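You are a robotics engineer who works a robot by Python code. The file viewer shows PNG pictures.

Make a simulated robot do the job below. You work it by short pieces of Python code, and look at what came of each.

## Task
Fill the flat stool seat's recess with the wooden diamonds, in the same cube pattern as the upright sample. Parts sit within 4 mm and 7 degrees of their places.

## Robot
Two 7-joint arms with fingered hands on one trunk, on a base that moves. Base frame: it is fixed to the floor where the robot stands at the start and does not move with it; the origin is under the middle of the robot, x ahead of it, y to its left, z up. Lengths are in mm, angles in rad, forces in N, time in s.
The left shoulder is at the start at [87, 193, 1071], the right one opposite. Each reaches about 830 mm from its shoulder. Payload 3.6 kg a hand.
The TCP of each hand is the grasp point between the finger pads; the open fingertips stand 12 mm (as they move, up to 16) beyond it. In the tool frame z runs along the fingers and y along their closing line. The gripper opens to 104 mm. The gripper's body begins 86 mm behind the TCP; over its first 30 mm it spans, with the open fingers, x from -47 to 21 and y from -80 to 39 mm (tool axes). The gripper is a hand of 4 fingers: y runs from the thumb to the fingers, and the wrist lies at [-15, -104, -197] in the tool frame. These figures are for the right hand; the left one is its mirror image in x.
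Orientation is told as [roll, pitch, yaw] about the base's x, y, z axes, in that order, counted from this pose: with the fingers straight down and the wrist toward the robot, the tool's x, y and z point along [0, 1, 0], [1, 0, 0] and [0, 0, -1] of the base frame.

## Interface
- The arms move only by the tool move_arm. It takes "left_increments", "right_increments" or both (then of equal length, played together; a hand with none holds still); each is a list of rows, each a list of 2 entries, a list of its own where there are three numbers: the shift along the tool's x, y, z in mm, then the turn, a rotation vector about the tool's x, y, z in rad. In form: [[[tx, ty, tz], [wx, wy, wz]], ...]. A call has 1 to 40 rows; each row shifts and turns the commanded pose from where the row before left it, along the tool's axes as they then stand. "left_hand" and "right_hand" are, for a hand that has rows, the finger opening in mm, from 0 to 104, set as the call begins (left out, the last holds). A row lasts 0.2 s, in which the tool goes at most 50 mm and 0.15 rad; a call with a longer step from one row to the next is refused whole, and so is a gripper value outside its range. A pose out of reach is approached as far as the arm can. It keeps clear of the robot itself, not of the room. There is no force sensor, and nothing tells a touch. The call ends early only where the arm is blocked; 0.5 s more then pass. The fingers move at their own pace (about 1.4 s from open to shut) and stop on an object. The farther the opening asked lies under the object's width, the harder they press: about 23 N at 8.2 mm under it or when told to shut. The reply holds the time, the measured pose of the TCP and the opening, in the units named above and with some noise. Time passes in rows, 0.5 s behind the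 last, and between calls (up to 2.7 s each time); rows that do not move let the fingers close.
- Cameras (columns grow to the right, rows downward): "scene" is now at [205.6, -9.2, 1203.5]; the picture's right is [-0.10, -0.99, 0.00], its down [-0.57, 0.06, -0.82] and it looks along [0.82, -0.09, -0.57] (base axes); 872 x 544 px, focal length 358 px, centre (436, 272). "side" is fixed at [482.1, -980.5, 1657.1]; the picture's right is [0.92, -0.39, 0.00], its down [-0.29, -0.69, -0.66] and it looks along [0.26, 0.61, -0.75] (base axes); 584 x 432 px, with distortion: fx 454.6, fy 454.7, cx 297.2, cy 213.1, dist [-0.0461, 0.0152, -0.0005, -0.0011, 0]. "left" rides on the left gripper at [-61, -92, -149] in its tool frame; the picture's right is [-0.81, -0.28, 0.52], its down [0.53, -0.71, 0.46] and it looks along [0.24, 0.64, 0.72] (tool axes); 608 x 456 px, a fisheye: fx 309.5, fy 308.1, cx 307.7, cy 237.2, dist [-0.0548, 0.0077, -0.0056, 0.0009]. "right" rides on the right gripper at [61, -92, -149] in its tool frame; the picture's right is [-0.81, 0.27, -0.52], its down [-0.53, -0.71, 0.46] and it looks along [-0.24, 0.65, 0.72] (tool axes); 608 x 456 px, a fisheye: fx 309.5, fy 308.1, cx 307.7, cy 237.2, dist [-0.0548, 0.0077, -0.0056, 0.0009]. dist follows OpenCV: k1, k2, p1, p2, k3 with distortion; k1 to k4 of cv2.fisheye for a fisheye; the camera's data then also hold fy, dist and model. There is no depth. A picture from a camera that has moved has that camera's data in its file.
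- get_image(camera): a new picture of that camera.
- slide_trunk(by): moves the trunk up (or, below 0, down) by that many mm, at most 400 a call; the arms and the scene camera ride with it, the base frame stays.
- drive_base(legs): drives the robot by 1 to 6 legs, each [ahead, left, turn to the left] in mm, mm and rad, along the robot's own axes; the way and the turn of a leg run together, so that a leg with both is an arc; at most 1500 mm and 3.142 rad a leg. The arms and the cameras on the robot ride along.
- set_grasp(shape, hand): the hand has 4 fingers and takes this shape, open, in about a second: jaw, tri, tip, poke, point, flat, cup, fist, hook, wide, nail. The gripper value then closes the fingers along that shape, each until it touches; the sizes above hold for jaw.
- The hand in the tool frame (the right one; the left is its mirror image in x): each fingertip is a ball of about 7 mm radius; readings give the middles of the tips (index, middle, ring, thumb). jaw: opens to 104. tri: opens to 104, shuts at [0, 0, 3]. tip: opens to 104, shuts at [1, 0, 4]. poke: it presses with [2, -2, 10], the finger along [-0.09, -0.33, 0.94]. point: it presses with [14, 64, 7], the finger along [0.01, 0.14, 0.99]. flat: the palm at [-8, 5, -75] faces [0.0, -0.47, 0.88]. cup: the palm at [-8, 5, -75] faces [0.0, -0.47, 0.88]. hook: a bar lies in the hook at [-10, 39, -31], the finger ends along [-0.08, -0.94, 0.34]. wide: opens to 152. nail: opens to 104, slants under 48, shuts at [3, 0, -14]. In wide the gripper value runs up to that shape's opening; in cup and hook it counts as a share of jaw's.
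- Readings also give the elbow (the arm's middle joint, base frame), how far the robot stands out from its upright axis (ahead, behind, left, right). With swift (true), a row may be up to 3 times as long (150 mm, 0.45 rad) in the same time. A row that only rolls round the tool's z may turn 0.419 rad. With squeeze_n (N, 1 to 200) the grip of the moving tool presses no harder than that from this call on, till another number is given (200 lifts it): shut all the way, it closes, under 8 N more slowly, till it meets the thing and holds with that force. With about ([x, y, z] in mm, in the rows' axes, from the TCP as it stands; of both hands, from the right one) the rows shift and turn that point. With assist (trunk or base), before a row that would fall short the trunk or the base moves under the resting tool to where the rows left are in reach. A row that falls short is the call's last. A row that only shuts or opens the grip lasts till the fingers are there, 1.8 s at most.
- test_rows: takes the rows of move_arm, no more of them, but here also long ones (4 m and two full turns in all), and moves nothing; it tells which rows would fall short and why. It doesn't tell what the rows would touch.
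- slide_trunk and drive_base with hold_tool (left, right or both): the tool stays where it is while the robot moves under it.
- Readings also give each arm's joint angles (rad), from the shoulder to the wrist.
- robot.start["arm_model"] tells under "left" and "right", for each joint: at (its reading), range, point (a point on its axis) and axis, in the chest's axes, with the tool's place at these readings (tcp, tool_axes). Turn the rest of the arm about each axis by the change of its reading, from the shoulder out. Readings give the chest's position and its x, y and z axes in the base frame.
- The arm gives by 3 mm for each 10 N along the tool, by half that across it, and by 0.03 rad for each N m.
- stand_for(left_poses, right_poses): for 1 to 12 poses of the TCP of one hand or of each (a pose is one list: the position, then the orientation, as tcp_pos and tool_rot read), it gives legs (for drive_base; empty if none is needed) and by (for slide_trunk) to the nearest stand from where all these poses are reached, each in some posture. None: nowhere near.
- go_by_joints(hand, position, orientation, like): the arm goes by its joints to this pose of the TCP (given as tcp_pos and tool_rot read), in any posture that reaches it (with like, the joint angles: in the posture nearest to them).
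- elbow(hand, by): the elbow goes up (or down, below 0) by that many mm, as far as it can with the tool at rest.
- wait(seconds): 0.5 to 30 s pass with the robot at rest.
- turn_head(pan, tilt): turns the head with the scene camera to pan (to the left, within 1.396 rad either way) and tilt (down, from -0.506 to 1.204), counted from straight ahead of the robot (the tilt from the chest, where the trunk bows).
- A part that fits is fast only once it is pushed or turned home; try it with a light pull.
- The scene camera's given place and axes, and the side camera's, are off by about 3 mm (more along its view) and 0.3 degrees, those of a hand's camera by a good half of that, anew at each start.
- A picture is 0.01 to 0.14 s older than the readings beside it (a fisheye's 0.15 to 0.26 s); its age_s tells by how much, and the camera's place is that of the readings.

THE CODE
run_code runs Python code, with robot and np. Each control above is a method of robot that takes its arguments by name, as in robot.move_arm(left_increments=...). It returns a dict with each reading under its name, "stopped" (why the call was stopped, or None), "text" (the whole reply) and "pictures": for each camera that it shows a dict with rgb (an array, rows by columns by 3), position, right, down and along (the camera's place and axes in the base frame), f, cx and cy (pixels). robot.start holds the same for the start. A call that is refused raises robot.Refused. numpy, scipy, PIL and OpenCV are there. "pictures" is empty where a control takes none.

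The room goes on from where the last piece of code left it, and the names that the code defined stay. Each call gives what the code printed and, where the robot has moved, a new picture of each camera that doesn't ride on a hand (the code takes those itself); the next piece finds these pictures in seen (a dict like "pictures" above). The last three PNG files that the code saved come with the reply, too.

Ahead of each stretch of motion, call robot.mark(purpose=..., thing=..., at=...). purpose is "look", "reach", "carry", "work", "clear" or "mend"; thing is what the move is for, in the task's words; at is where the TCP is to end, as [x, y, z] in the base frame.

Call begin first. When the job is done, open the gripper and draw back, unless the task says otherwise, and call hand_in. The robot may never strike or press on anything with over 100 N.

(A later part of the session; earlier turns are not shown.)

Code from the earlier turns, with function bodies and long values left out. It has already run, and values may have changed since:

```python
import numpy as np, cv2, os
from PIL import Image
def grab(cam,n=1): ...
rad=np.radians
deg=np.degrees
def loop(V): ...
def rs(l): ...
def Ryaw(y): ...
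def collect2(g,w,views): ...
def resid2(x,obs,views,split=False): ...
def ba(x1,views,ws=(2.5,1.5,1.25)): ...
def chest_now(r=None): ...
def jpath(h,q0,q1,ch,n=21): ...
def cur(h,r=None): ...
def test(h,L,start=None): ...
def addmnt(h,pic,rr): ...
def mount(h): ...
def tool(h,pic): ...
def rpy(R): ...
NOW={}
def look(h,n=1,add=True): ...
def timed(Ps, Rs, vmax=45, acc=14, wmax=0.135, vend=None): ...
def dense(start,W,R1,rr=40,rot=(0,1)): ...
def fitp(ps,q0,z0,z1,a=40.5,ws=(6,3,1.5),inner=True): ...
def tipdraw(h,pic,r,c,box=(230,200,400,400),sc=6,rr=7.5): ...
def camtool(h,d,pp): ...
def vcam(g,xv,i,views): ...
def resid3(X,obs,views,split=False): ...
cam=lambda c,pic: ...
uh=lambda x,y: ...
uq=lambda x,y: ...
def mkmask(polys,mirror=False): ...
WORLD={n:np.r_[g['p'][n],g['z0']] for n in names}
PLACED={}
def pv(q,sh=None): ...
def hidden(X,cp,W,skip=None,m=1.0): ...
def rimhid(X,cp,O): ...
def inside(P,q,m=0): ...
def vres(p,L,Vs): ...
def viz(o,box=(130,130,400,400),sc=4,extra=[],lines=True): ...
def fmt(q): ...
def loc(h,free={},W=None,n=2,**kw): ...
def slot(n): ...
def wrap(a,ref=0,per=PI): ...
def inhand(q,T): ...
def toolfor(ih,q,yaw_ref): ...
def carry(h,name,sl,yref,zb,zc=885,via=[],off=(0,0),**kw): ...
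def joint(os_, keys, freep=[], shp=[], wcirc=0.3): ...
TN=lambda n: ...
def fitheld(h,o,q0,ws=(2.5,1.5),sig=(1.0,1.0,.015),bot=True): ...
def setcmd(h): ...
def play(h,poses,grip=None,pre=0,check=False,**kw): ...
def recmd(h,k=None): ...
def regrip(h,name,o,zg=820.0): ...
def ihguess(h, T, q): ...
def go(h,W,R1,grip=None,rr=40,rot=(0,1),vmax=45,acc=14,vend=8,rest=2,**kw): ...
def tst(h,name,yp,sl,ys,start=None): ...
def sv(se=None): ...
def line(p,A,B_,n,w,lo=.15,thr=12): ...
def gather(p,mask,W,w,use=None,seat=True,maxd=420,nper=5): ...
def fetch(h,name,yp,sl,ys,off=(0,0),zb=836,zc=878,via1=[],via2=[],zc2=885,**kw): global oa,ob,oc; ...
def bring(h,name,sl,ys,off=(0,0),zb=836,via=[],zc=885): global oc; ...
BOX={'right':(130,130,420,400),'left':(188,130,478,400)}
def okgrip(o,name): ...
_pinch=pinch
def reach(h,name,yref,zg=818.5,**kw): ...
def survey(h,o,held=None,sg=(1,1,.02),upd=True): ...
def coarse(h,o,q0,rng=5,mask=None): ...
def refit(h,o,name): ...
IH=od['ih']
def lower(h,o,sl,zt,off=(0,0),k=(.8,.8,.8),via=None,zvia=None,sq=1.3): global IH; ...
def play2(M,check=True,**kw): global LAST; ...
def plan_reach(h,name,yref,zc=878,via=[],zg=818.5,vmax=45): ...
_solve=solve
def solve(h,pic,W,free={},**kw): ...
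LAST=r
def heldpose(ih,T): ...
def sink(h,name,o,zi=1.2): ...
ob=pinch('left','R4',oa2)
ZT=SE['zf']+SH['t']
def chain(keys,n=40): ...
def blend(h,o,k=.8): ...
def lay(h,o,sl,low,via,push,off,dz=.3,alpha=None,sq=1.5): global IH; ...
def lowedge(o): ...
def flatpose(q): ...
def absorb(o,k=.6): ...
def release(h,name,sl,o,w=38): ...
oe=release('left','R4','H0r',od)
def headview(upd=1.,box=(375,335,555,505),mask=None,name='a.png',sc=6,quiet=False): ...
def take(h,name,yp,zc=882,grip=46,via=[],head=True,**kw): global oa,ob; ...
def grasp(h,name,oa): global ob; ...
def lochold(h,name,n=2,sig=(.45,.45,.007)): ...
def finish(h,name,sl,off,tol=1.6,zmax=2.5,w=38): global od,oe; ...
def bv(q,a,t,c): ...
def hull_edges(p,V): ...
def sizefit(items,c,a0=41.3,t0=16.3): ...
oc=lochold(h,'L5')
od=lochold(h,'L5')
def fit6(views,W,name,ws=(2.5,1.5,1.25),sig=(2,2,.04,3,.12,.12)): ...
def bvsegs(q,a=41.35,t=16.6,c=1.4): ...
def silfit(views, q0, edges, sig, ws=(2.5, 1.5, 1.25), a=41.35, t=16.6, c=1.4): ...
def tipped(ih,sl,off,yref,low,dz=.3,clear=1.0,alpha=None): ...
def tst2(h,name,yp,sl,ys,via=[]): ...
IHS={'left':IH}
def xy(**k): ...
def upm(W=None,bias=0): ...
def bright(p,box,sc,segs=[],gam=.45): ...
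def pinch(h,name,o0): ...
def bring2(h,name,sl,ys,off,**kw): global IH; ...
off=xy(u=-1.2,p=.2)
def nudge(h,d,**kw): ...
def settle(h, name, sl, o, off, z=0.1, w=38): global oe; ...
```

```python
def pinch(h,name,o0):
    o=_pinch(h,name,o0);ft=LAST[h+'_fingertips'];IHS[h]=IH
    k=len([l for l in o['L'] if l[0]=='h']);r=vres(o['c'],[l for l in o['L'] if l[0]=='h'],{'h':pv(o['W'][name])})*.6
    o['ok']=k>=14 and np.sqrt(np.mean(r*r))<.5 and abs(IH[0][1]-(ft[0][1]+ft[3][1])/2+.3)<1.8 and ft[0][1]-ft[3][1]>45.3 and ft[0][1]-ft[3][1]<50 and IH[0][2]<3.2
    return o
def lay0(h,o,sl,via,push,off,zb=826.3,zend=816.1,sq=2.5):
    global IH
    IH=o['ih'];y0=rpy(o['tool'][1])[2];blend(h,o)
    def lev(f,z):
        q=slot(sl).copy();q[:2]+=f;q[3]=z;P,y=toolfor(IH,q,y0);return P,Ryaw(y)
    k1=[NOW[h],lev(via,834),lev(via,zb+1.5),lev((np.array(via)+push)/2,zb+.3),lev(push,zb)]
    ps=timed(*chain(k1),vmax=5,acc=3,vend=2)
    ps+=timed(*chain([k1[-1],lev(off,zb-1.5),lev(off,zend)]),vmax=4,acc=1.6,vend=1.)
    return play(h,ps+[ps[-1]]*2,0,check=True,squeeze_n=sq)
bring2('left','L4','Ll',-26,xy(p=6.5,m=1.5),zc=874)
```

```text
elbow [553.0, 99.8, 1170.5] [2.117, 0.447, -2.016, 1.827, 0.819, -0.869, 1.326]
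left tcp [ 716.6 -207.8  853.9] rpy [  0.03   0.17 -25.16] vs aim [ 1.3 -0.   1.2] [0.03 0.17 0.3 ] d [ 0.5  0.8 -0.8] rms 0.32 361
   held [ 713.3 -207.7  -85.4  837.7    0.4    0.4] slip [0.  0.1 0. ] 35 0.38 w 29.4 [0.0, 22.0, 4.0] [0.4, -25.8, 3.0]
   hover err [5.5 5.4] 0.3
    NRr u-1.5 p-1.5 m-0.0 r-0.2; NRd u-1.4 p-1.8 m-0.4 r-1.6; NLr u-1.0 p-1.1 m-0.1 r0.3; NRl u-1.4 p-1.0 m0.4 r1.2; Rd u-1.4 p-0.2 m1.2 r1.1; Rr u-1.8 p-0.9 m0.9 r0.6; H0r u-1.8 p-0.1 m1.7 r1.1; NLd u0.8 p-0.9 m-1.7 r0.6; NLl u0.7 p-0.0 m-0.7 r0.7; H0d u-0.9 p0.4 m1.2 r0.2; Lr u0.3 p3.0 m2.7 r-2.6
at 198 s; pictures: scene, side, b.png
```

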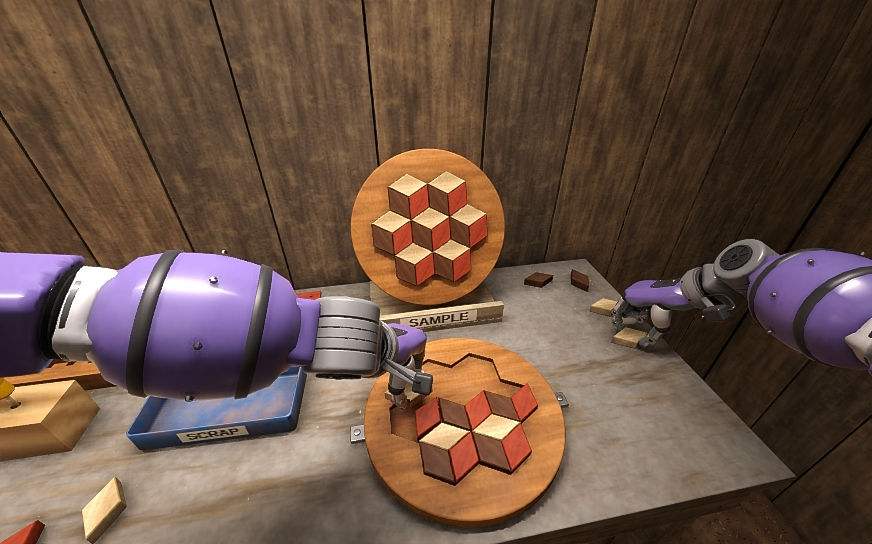

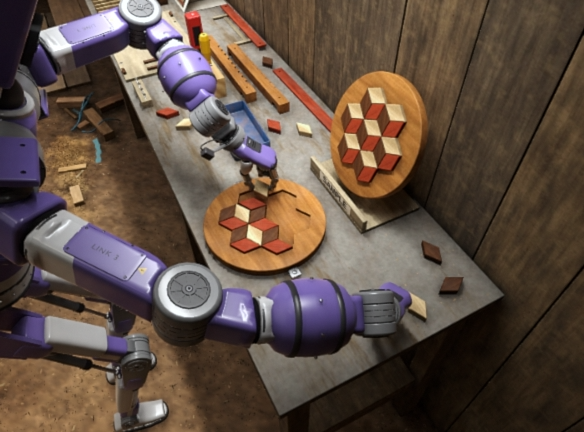

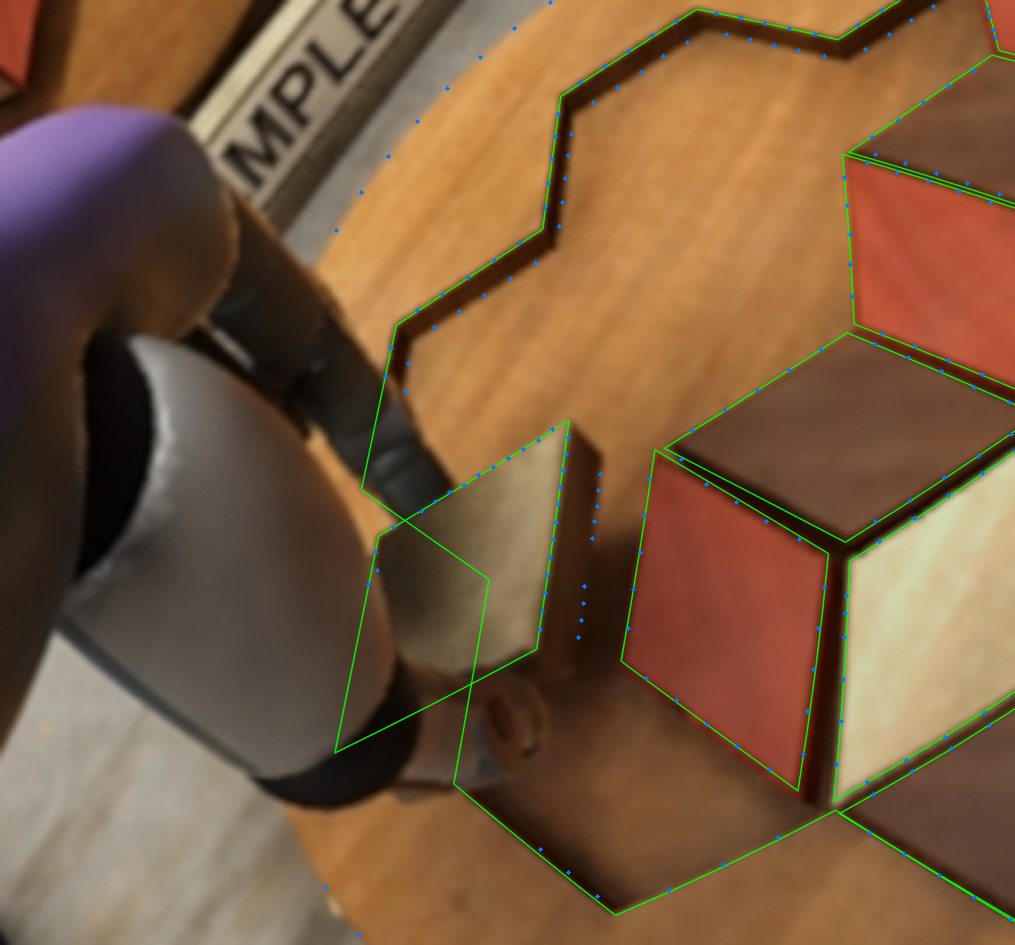

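```python
off=xy(p=-1.3,m=.6)
lay0('left',oc,'Ll',via=xy(p=6.3,m=1.5),push=xy(p=-2.1,m=.3),off=off)
print(finish('left','L4','Ll',off,tol=1.4,zmax=1.8,w=36))
print(upm())
```

```text
left tcp [ 709.9 -214.9  831.8] rpy [ -0.01   0.1  -25.7 ] vs aim [-0.9  0.3 -0.4] [-0.01  0.1  -0.22] d [-0.1  1.3 -0.6] rms 0.34 321
   held [ 707.4 -214.6  -85.8  815.7    0.3    0.4] slip [0.8 0.1 0.2] 19 0.29 w 30.0 [0.0, 22.0, 4.0] [0.4, -25.8, 3.0]
   would land [-0.4 -1.5] -0.0 corners [-0.4 -0.4 -0.1 -0. ]
left tcp [ 709.4 -214.6  830.6] rpy [  0.01   0.16 -25.69] vs aim [-0.5  0.3 -1.2] [0.03 0.06 0.01] vs cmd [-0.5  0.6 -0.7] d [ 0.1  0.2 -0.5] rms 0.33 303 {'seat': 94} {}
   released L4 Ll [ 707.5 -213.2  -85.8  815.9] 25 0.38 err [-0.3 -0.1] -0.1 moved (tool x,y) [ 1.3 -0.5] 33.1 [0.8, 26.4, 5.1] [-0.6, -25.2, 3.0]
    {'NRr': [-0.8, -1.6], 'NRd': [-1.5, -1.5], 'NLr': [-0.9, -0.7], 'NRl': [-0.2, -1.2], 'Rd': [0.5, -1.7], 'Rr': [0.5, -1.8], 'H0r': [1.1, -1.8], 'NLd': [-1.6, 0.8], 'NLl': [-0.7, 0.1], 'H0d': [1.0, -0.7], 'Lr': [3.8, 0.7], 'Ll': [-0.3, -0.1]}
True
NRr u-1.5 p-1.6 m-0.0 r-0.1; NRd u-1.3 p-2.1 m-0.7 r-1.5; NLr u-0.6 p-1.1 m-0.5 r0.0; NRl u-1.2 p-0.8 m0.4 r0.9; Rd u-1.8 p-0.6 m1.2 r1.0; Rr u-1.8 p-0.6 m1.2 r1.3; H0r u-1.8 p-0.1 m1.8 r1.2; NLd u0.9 p-0.9 m-1.7 r0.3; NLl u0.1 p-0.5 m-0.6 r0.6; H0d u-0.7 p0.4 m1.2 r0.4; Lr u0.4 p3.6 m3.2 r-3.4; Ll u-0.1 p-0.3 m-0.2 r-0.1
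at 202 s; pictures: scene, side, c.png
```

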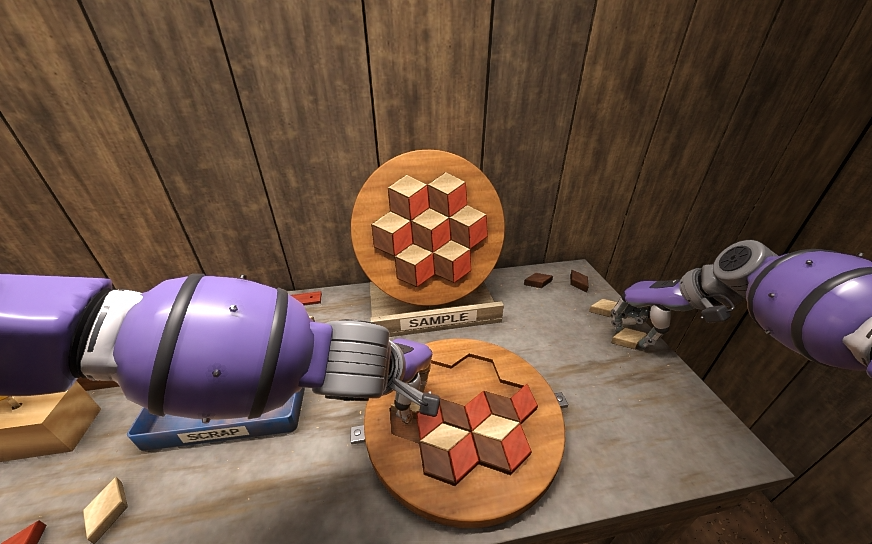

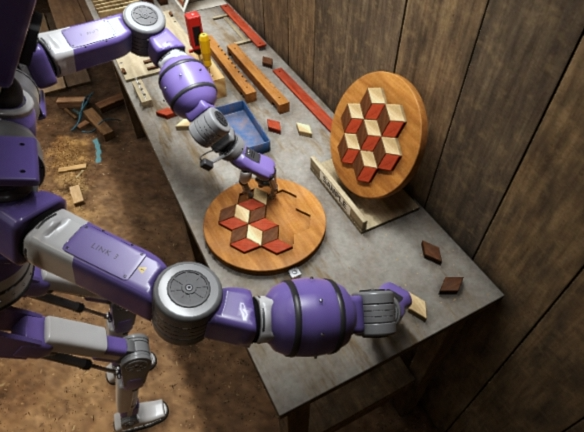

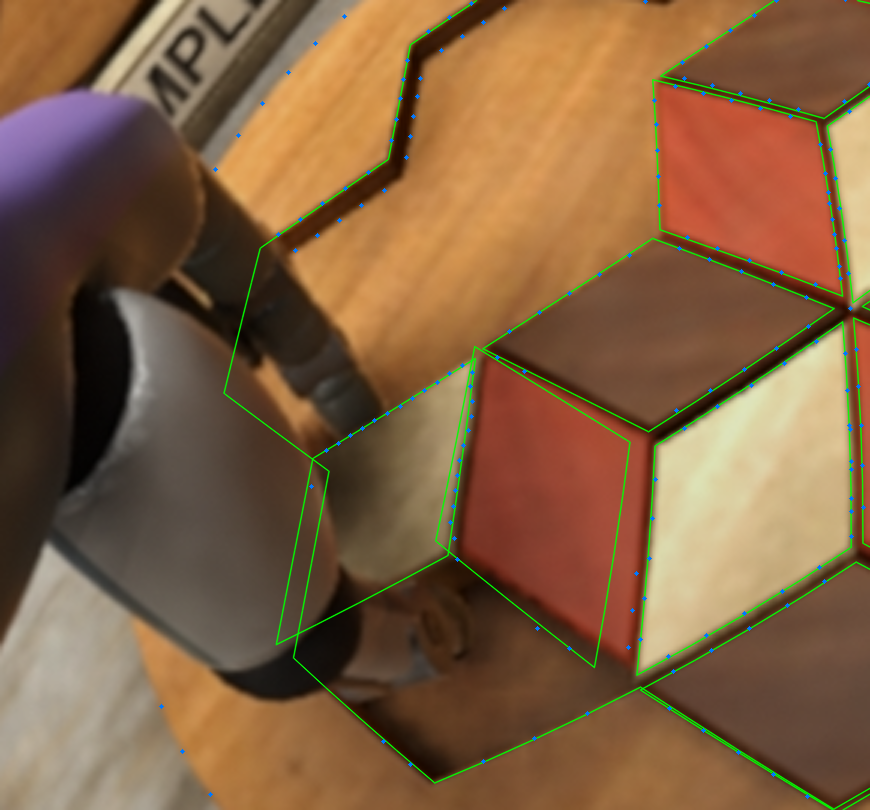

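```python
NOW['left']=oe['tool']
WORLD['R6'][:3]=slot('Lr')[:3]+[*xy(u=-.8,p=-.8),0]
print(take('left','L6',-51,zc=878))
print(upm(bias=.6))
Image.fromarray(viz(ob,BOX['left'],3)).save('b.png')
```

```text
left tcp [613.  173.  817.5] rpy [  0.28   0.08 -50.78] vs aim [ 0.1 -0.7 -0.7] [0.28 0.08 0.19] vs cmd [ 0.1 -0.7 -0.7] d [ 1.4 -0.9 -0.3] rms 0.26 28 {'L6': 13, 'seat': 0} {'L6': 0.31}
   piece [612.4 173.9   8.7 800.6] map [612.4 174.3   9.  800.6] in tool [ 0.1 -1.1  0.5] elbow [306.9, 299.9, 1153.5] [2.145, 1.499, -2.155, 1.735, 2.129, -0.625, -1.073]
   head: NRr [-0.  -1.5] -0.9 (20,0.23); NRd [-1.8 -1.4] -2.1 (16,0.45); NLr [-0.5 -0.9] 0.0 (20,0.33); NRl [ 0.2 -1.3] 1.1 (20,0.12); Rd [ 0.6 -1.5] 0.7 (20,0.47); Rr [ 0.9 -1.7] 0.8 (20,0.36); H0r [ 1.  -1.6] 0.8 (20,0.27); NLd [-2.4 -0.2] -0.6 (15,0.30); NLl [-0.6  0.1] 0.7 (20,0.07); H0d [ 0.8 -1.4] -0.3 (20,0.40); Lr [ 0.2 -1.5] -0.9 (24,0.40); Ll [ 0.6 -1.2] 0.1 (25,0.11)
left tcp [612.4 173.1 817.9] rpy [  0.31   0.05 -50.75] vs aim [-0.6  0.2  0.4] [ 0.02 -0.02  0.03] vs cmd [-0.4 -0.5 -0.3] d [ 0.9 -0.7 -0. ] rms 0.32 15 {'seat': 0} {}
   pinched 31.9 [612.5 173.8   8.7 800.6] [611.9 174.    8.1 800.6] 33 0.19 in tool [ 0.2 -1.   0.9] [-1.4, 24.4, 4.6] [-0.5, -24.0, 3.0]
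True
NRr u-1.5 p-1.4 m0.1 r-0.9; NRd u-1.2 p-2.8 m-1.6 r-2.1; NLr u-0.9 p-1.5 m-0.6 r0.0; NRl u-1.3 p-1.1 m0.2 r1.1; Rd u-1.5 p-0.8 m0.7 r0.7; Rr u-1.7 p-0.7 m1.0 r0.8; H0r u-1.6 p-0.6 m1.1 r0.8; NLd u-0.0 p-2.7 m-2.6 r-0.6; NLl u0.2 p-0.9 m-1.1 r0.7; H0d u-1.5 p-0.6 m0.8 r-0.3; Lr u-1.4 p-1.1 m0.3 r-0.9; Ll u-1.2 p-0.7 m0.5 r0.1
at 207 s; pictures: scene, side, a.png, b.png
```

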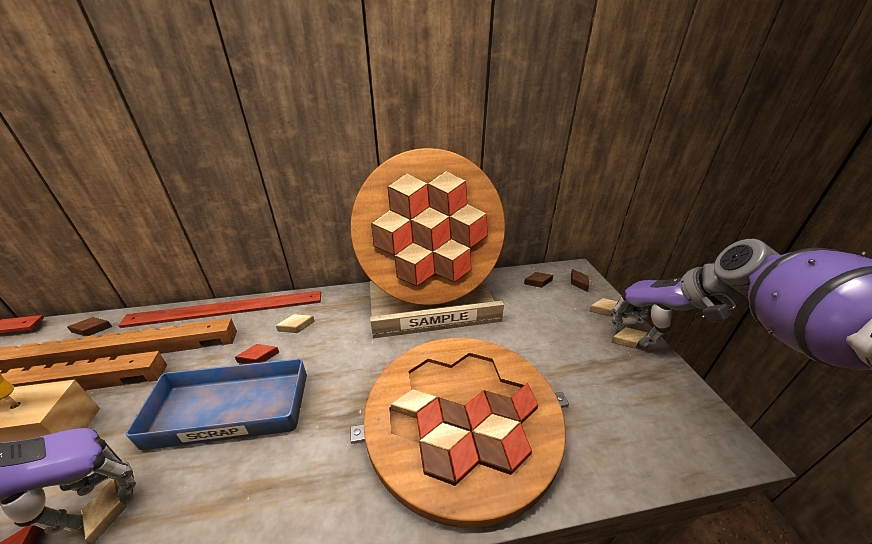

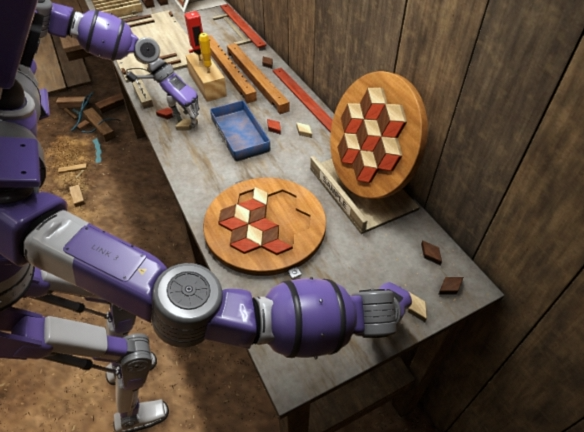

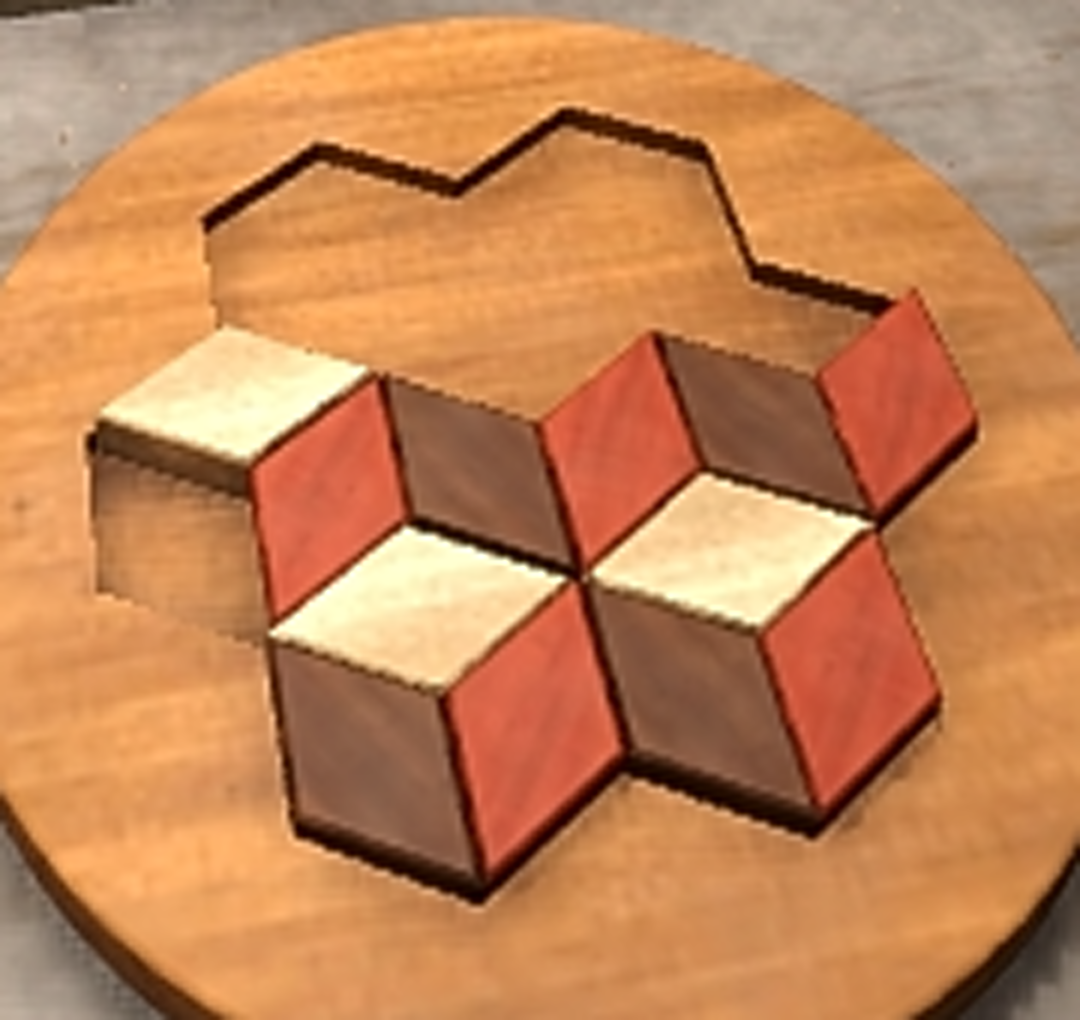

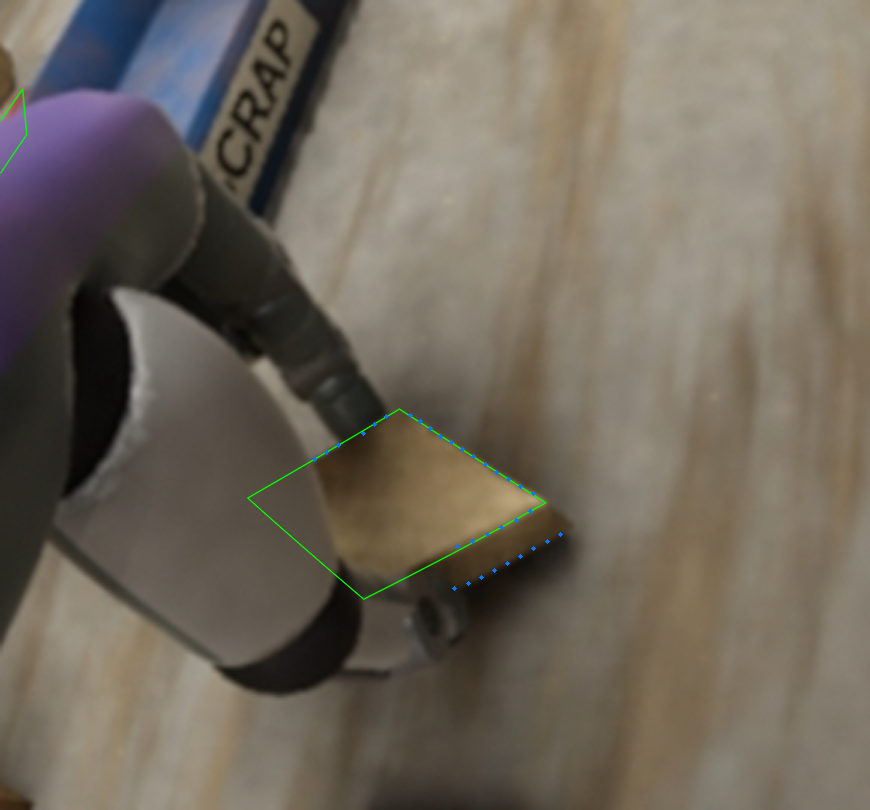

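```python
for n,d in (('D5',xy(u=-1.2,m=-.4)),('D6',xy(u=.2,m=-1.3))):WORLD[n][:2]=slot(PLACED[n])[:2]+d
def lev(sl,f,y0,z=None,zb=None):
    q=slot(sl).copy();q[:2]+=f
    if zb is not None:q[3]=zb
    P,y=toolfor(IH,q,y0)
    if z is not None:P[2]=z
    return P,Ryaw(y)
def slide(h,o,sl,via,push,zt=None,sq=2.5):
    global IH
    IH=o['ih'];y0=rpy(o['tool'][1])[2];blend(h,o);zt=zt or ZT+13
    k1=[NOW[h],lev(sl,via,y0,NOW[h][0][2]-1.5),lev(sl,via,y0,zt+1.5),lev(sl,(np.array(via)+push)/2,y0,zt+.3),lev(sl,push,y0,zt)]
    ps=timed(*chain(k1),vmax=5,acc=3,vend=1.5);return play(h,ps+[ps[-1]]*2,0,check=True,squeeze_n=sq)
def tilt(h,o,sl,low,off,dz=.3,alpha=None,sq=1.5,clear=1.):
    global IH
    IH=o['ih'];y0=rpy(o['tool'][1])[2];blend(h,o)
    Pt,Rt,a,zl=tipped(IH,sl,off,y0,low,dz,clear,alpha=alpha);print('   tilt',round(deg(a),1),'low finger at',round(zl,1))
    ps=timed(*chain([NOW[h],(Pt,Rt)]),vmax=4,acc=1.6,wmax=.085,vend=1.)
    return play(h,ps+[ps[-1]]*2,0,check=True,squeeze_n=sq)
def relerr(q,sl):
    M=np.array([[np.cos(rad(a)),np.sin(rad(a))] for a in(94.3,34.3,-25.7)]);s=slot(sl)
    return 'u%.1f p%.1f m%.1f r%.1f'%(*(M@(q[:2]-s[:2])),deg(wrap(q[2]-s[2])))
def check(h,name,sl,pre={}):
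    for n,d in pre.items():
        k=[a for a in PLACED if PLACED[a]==n][0];WORLD[k][:3]=slot(n)[:3]+[*d,0]
    o=lochold(h,name,n=3);print('   held',relerr(o['held'],sl),'| lands',relerr(flatpose(o['held']),sl),'corners',lowedge(o));print('   ',upm(o['W']))
    segs=loop(pv(o['held'])[:4]);Image.fromarray(bright(o['c'],BOX[h],3.4,gam=.6)).save('b.png');Image.fromarray(viz(o,BOX[h],3.4)).save('c.png');return o
bring2('right','L2','Rl',34,xy(p=3,m=4),zc=878)
```

```text
elbow [450.3, -635.3, 1116.2] [1.806, 0.969, -1.623, 1.855, 1.084, -0.761, 0.454]
right tcp [ 722.6 -360.8  854.6] rpy [ 0.08  0.24 34.3 ] vs aim [-0.5  0.1 -0.5] [0.08 0.24 0.19] d [ 0.9 -0.3 -0.8] rms 0.38 381
   held [ 723.3 -359.2   94.3  836.     0.1    0.5] slip [ 0.9 -0.4 -0.1] 39 0.34 w 33.9 [0.6, 24.3, 4.5] [0.6, -23.4, 3.1]
   hover err [ 4.5 -1. ] 0.0
    NRr u-1.1 p-1.1 m-0.1 r-0.2; NRd u-1.2 p-1.7 m-0.5 r-1.0; NLr u-0.4 p-1.3 m-0.9 r0.0; NRl u-1.5 p-1.1 m0.4 r1.0; Rd u-1.6 p-0.1 m1.4 r0.3; Rr u-1.9 p-0.5 m1.4 r1.0; H0r u-1.5 p-0.4 m1.1 r0.9; NLd u0.4 p-1.2 m-1.6 r-0.3; NLl u0.2 p-0.8 m-1.0 r0.8; H0d u-1.3 p-0.1 m1.2 r-0.7; Lr u-1.4 p-0.6 m0.8 r-0.6; Ll u-0.9 p-0.1 m0.8 r-0.2
at 210 s; pictures: scene, side, b.png
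```

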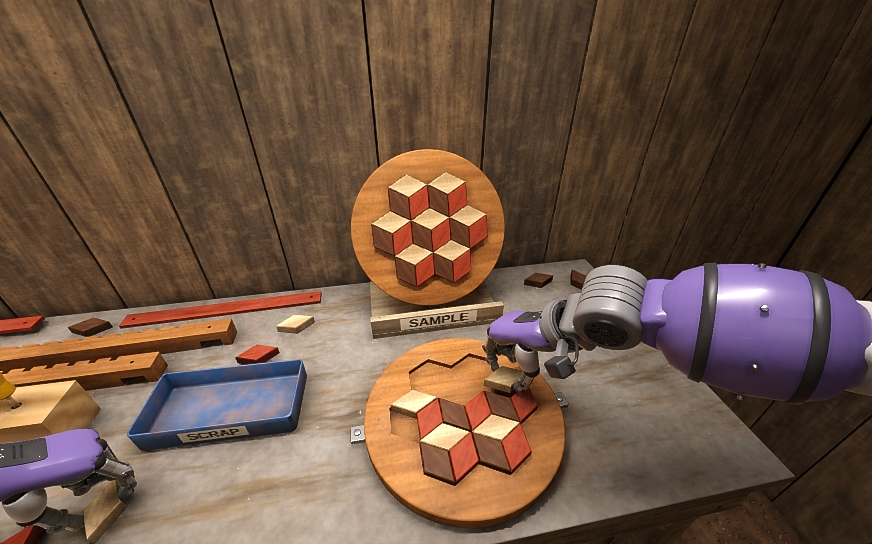

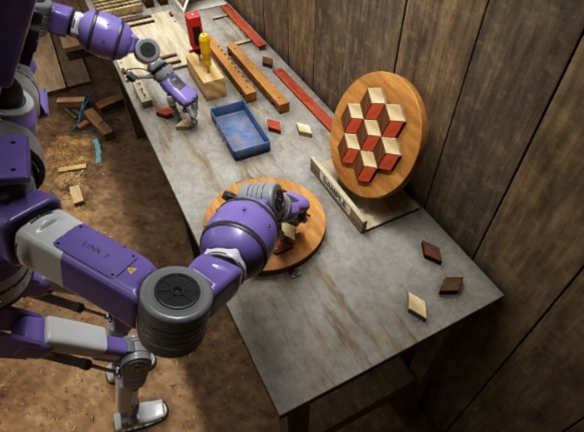

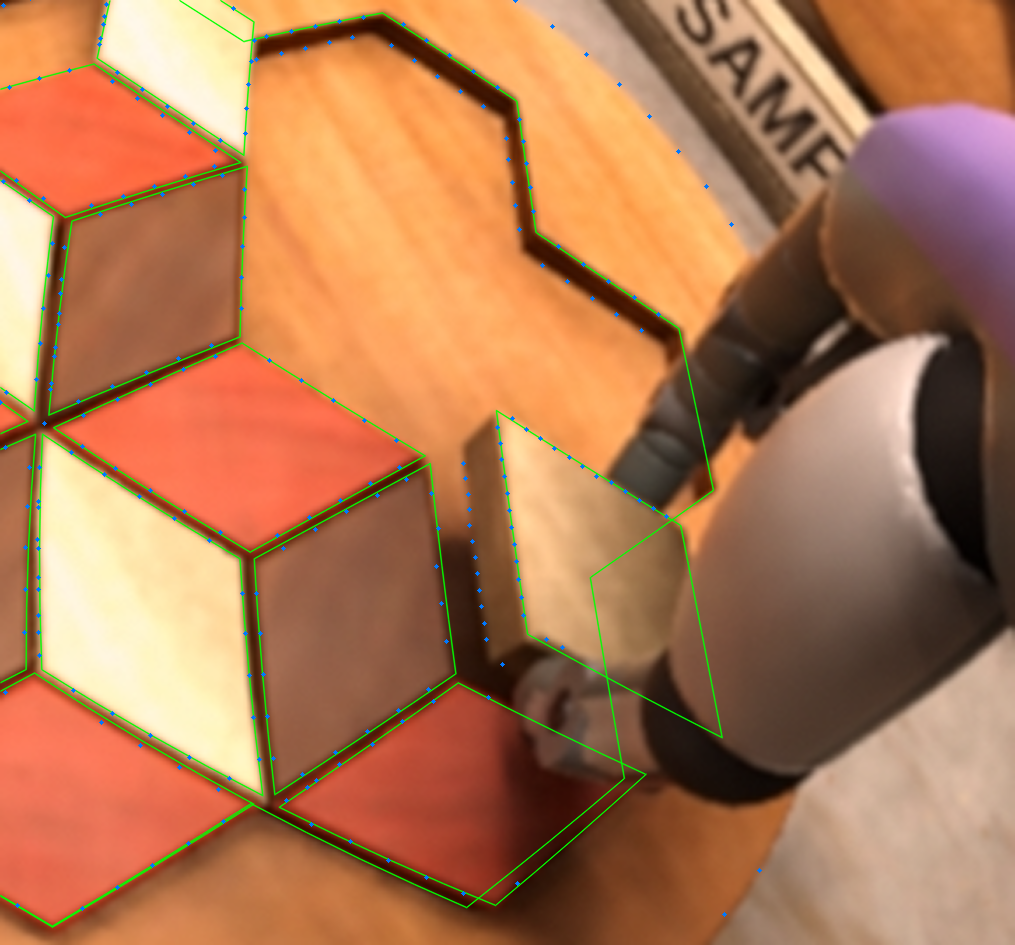

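```python
slide('right',oc,'Rl',xy(p=2.5,m=3.8),xy(p=-.9,m=-1.8))
od=check('right','L2','Rl',pre={'Rd':xy(u=-1.2,m=-.2)})
```

```text
right tcp [ 718.  -359.2  846. ] rpy [ 0.08  0.21 34.28] vs aim [ 1.6 -0.2  0.6] [0.08 0.21 0.02] d [0.8 1.4 0.6] rms 0.38 363
   held [ 718.6 -357.4   94.4  827.4    0.1    0.4] slip [-0.1  0.2  0.1] 26 0.14 w 34.2 [0.1, 25.3, 4.1] [0.6, -23.4, 3.1]
   held u0.8 p0.3 m-0.4 r0.1 | lands u0.8 p0.3 m-0.4 r0.1 corners [11.4 11.5 11.6 11.7]
    NRr u-1.0 p-1.4 m-0.4 r-0.2; NRd u-1.2 p-1.6 m-0.4 r-1.0; NLr u-0.4 p-1.3 m-0.9 r0.1; NRl u-1.5 p-1.1 m0.4 r1.1; Rd u-1.5 p-0.0 m1.5 r-0.3; Rr u-1.9 p-0.8 m1.1 r0.8; H0r u-1.4 p-0.4 m1.0 r0.9; NLd u0.3 p-1.2 m-1.5 r-0.2; NLl u0.2 p-0.7 m-1.0 r0.9; H0d u-1.2 p-0.1 m1.1 r-0.7; Lr u-1.3 p-0.6 m0.8 r-0.7; Ll u-1.1 p-0.1 m1.0 r-0.4
at 212 s; pictures: scene, side, b.png, c.png
```

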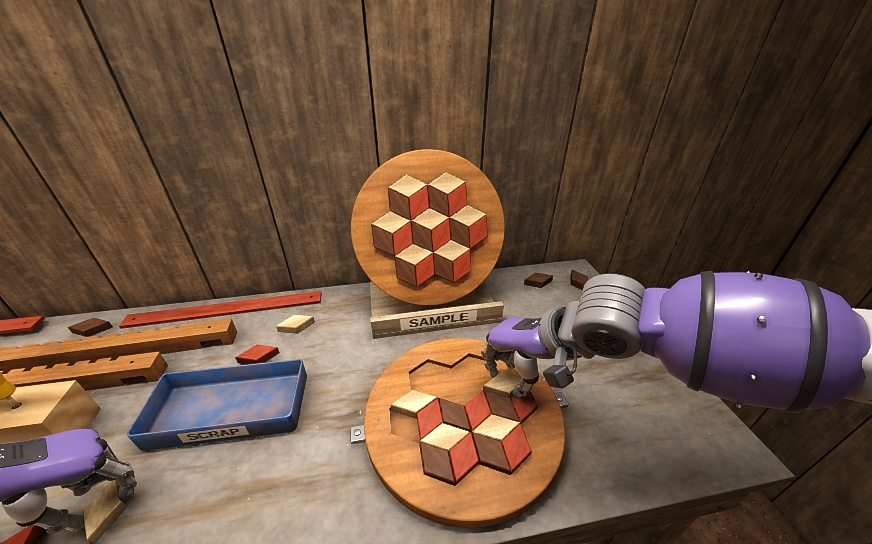

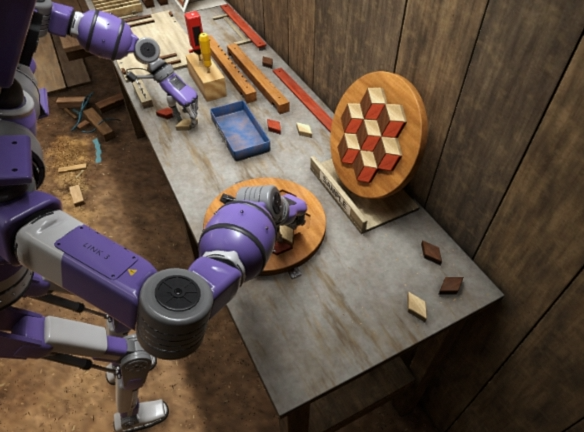

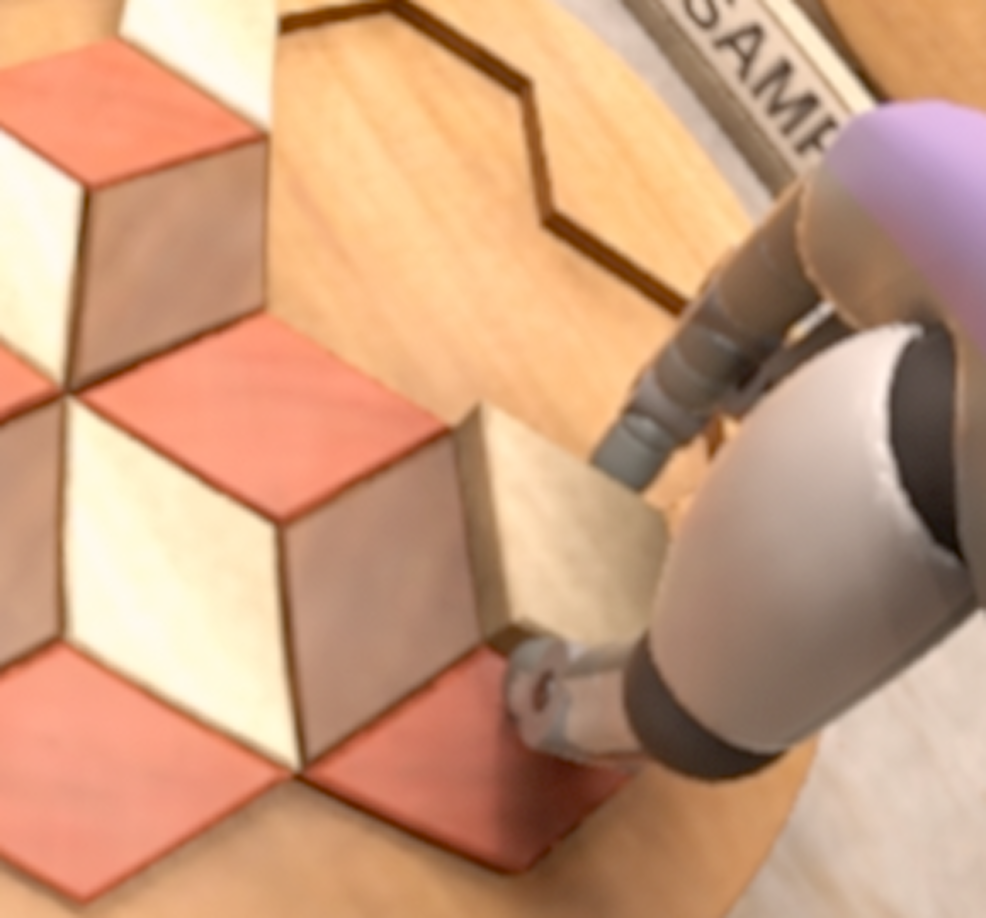

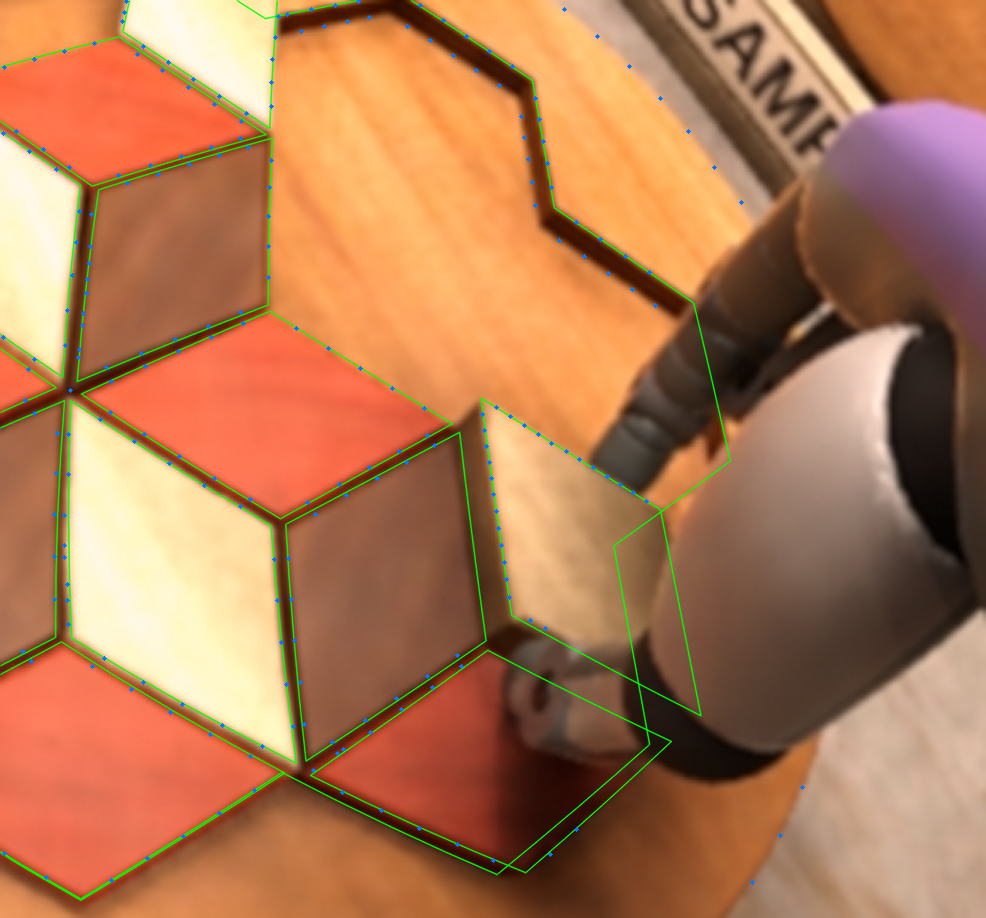

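```python
off=xy(p=.2,m=-1.3)
tilt('right',od,'Rl','index',off,dz=2.5)
od=check('right','L2','Rl')
```

```text
tilt 11.5 low finger at 824.7
right tcp [ 719.9 -356.8  840.4] rpy [ 0.02 11.24 34.25] vs aim [-0.8 -0.6 -0. ] [ 0.05 -0.26  0.09] d [ 1.   0.7 -0.4] rms 0.37 365
   held [ 719.2 -355.    94.8  821.6   -6.2    9.5] slip [-1.   0.2  0.4] 26 0.3 w 34.5 [0.1, 24.1, 4.0] [-0.2, -24.2, 2.4]
   held u3.1 p2.2 m-0.9 r0.5 | lands u1.4 p-1.4 m-2.8 r0.5 corners [2.5 2.8 9.3 9.6]
    NRr u-0.9 p-0.5 m0.3 r0.2; NRd u-1.1 p-1.6 m-0.5 r-1.2; NLr u-0.5 p-1.2 m-0.7 r-0.1; NRl u-1.2 p-1.1 m0.1 r0.9; Rd u-1.4 p-0.5 m0.9 r-0.2; Rr u-1.6 p-0.2 m1.5 r0.6; H0r u-1.0 p-0.6 m0.4 r0.6; NLd u0.3 p-1.1 m-1.4 r-0.3; NLl u0.4 p-0.8 m-1.2 r0.5; H0d u-1.0 p0.0 m1.0 r-0.5; Lr u-1.2 p-0.7 m0.5 r-0.7; Ll u-1.0 p-0.3 m0.7 r0.2
at 214 s; pictures: scene, side, b.png, c.png
```

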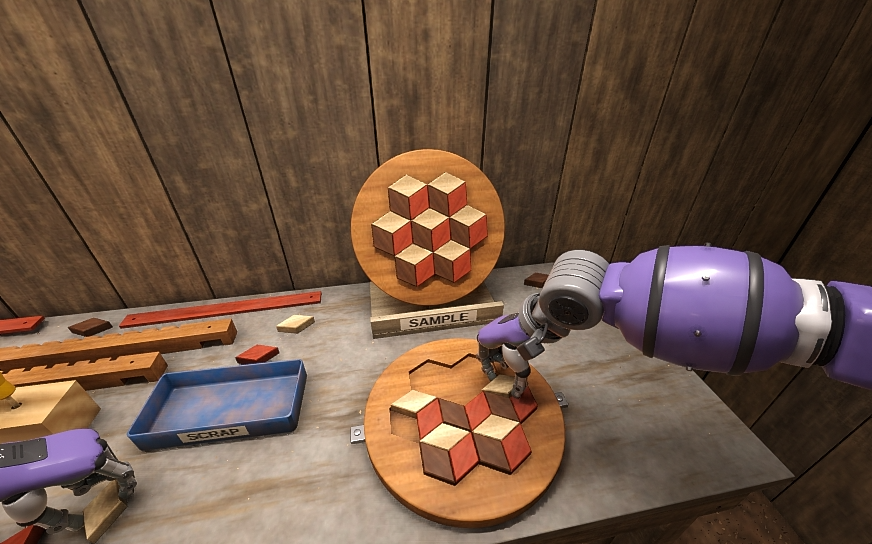

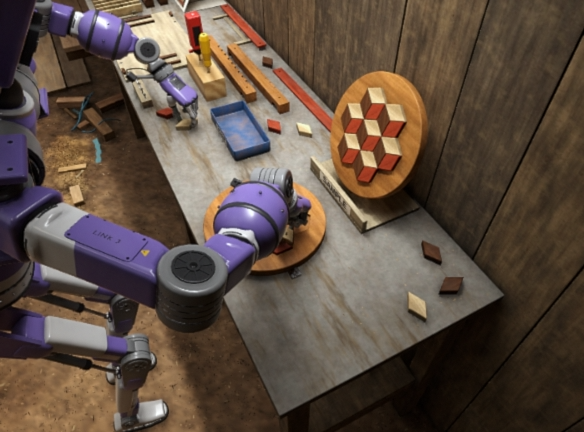

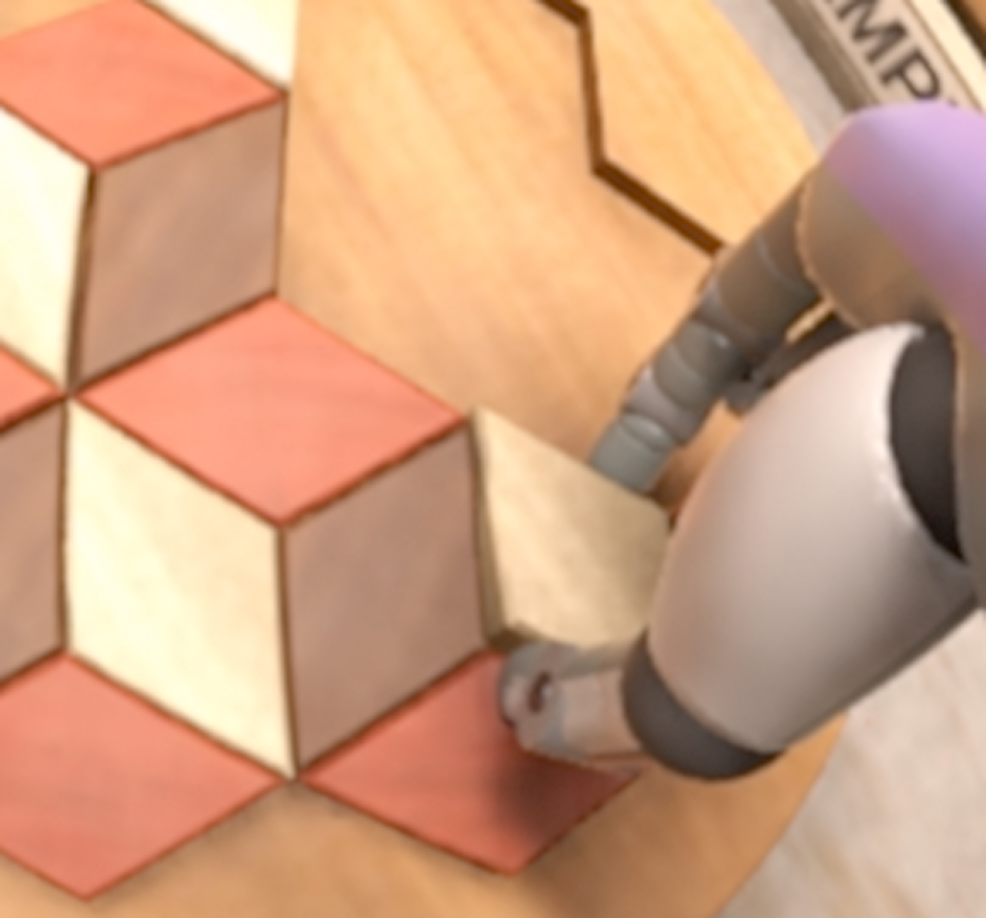

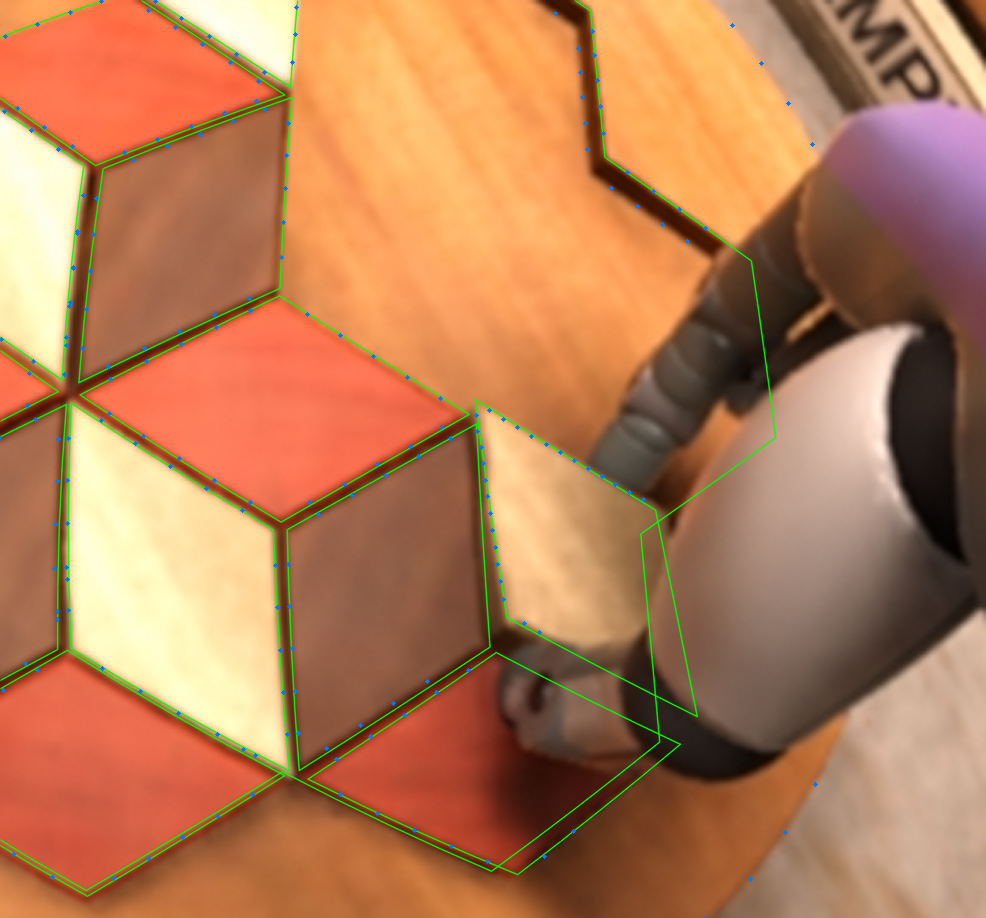

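```python
def other(o,name,box1,box2,segs=True):
    ps=grab('scene',6);oh=_solve('scene',ps,WORLD,{},maxd=700,ws=(2,1.25),mask=None,use=[n for n in PLACED if n[0]!='D'])
    p2=cam('side',grab('side',6));q=heldpose(IH,o['tool']);V=pv(q);S=loop(V[:4])+loop(V[4:])+loop(sv()[:18])
    a=np.concatenate([bright(oh['c'],box1,11,gam=.7),bright(oh['c'],box1,11,S,gam=.7)],1);Image.fromarray(a).save('a.png')
    b=np.concatenate([bright(p2,box2,14,gam=.7),bright(p2,box2,14,S,gam=.7)],1);Image.fromarray(b).save('b.png');return oh,p2
oh,p2=other(od,'L2',(476,365,546,425),(265,205,315,255))
```

```text
at 214 s; pictures: a.png, b.png
```

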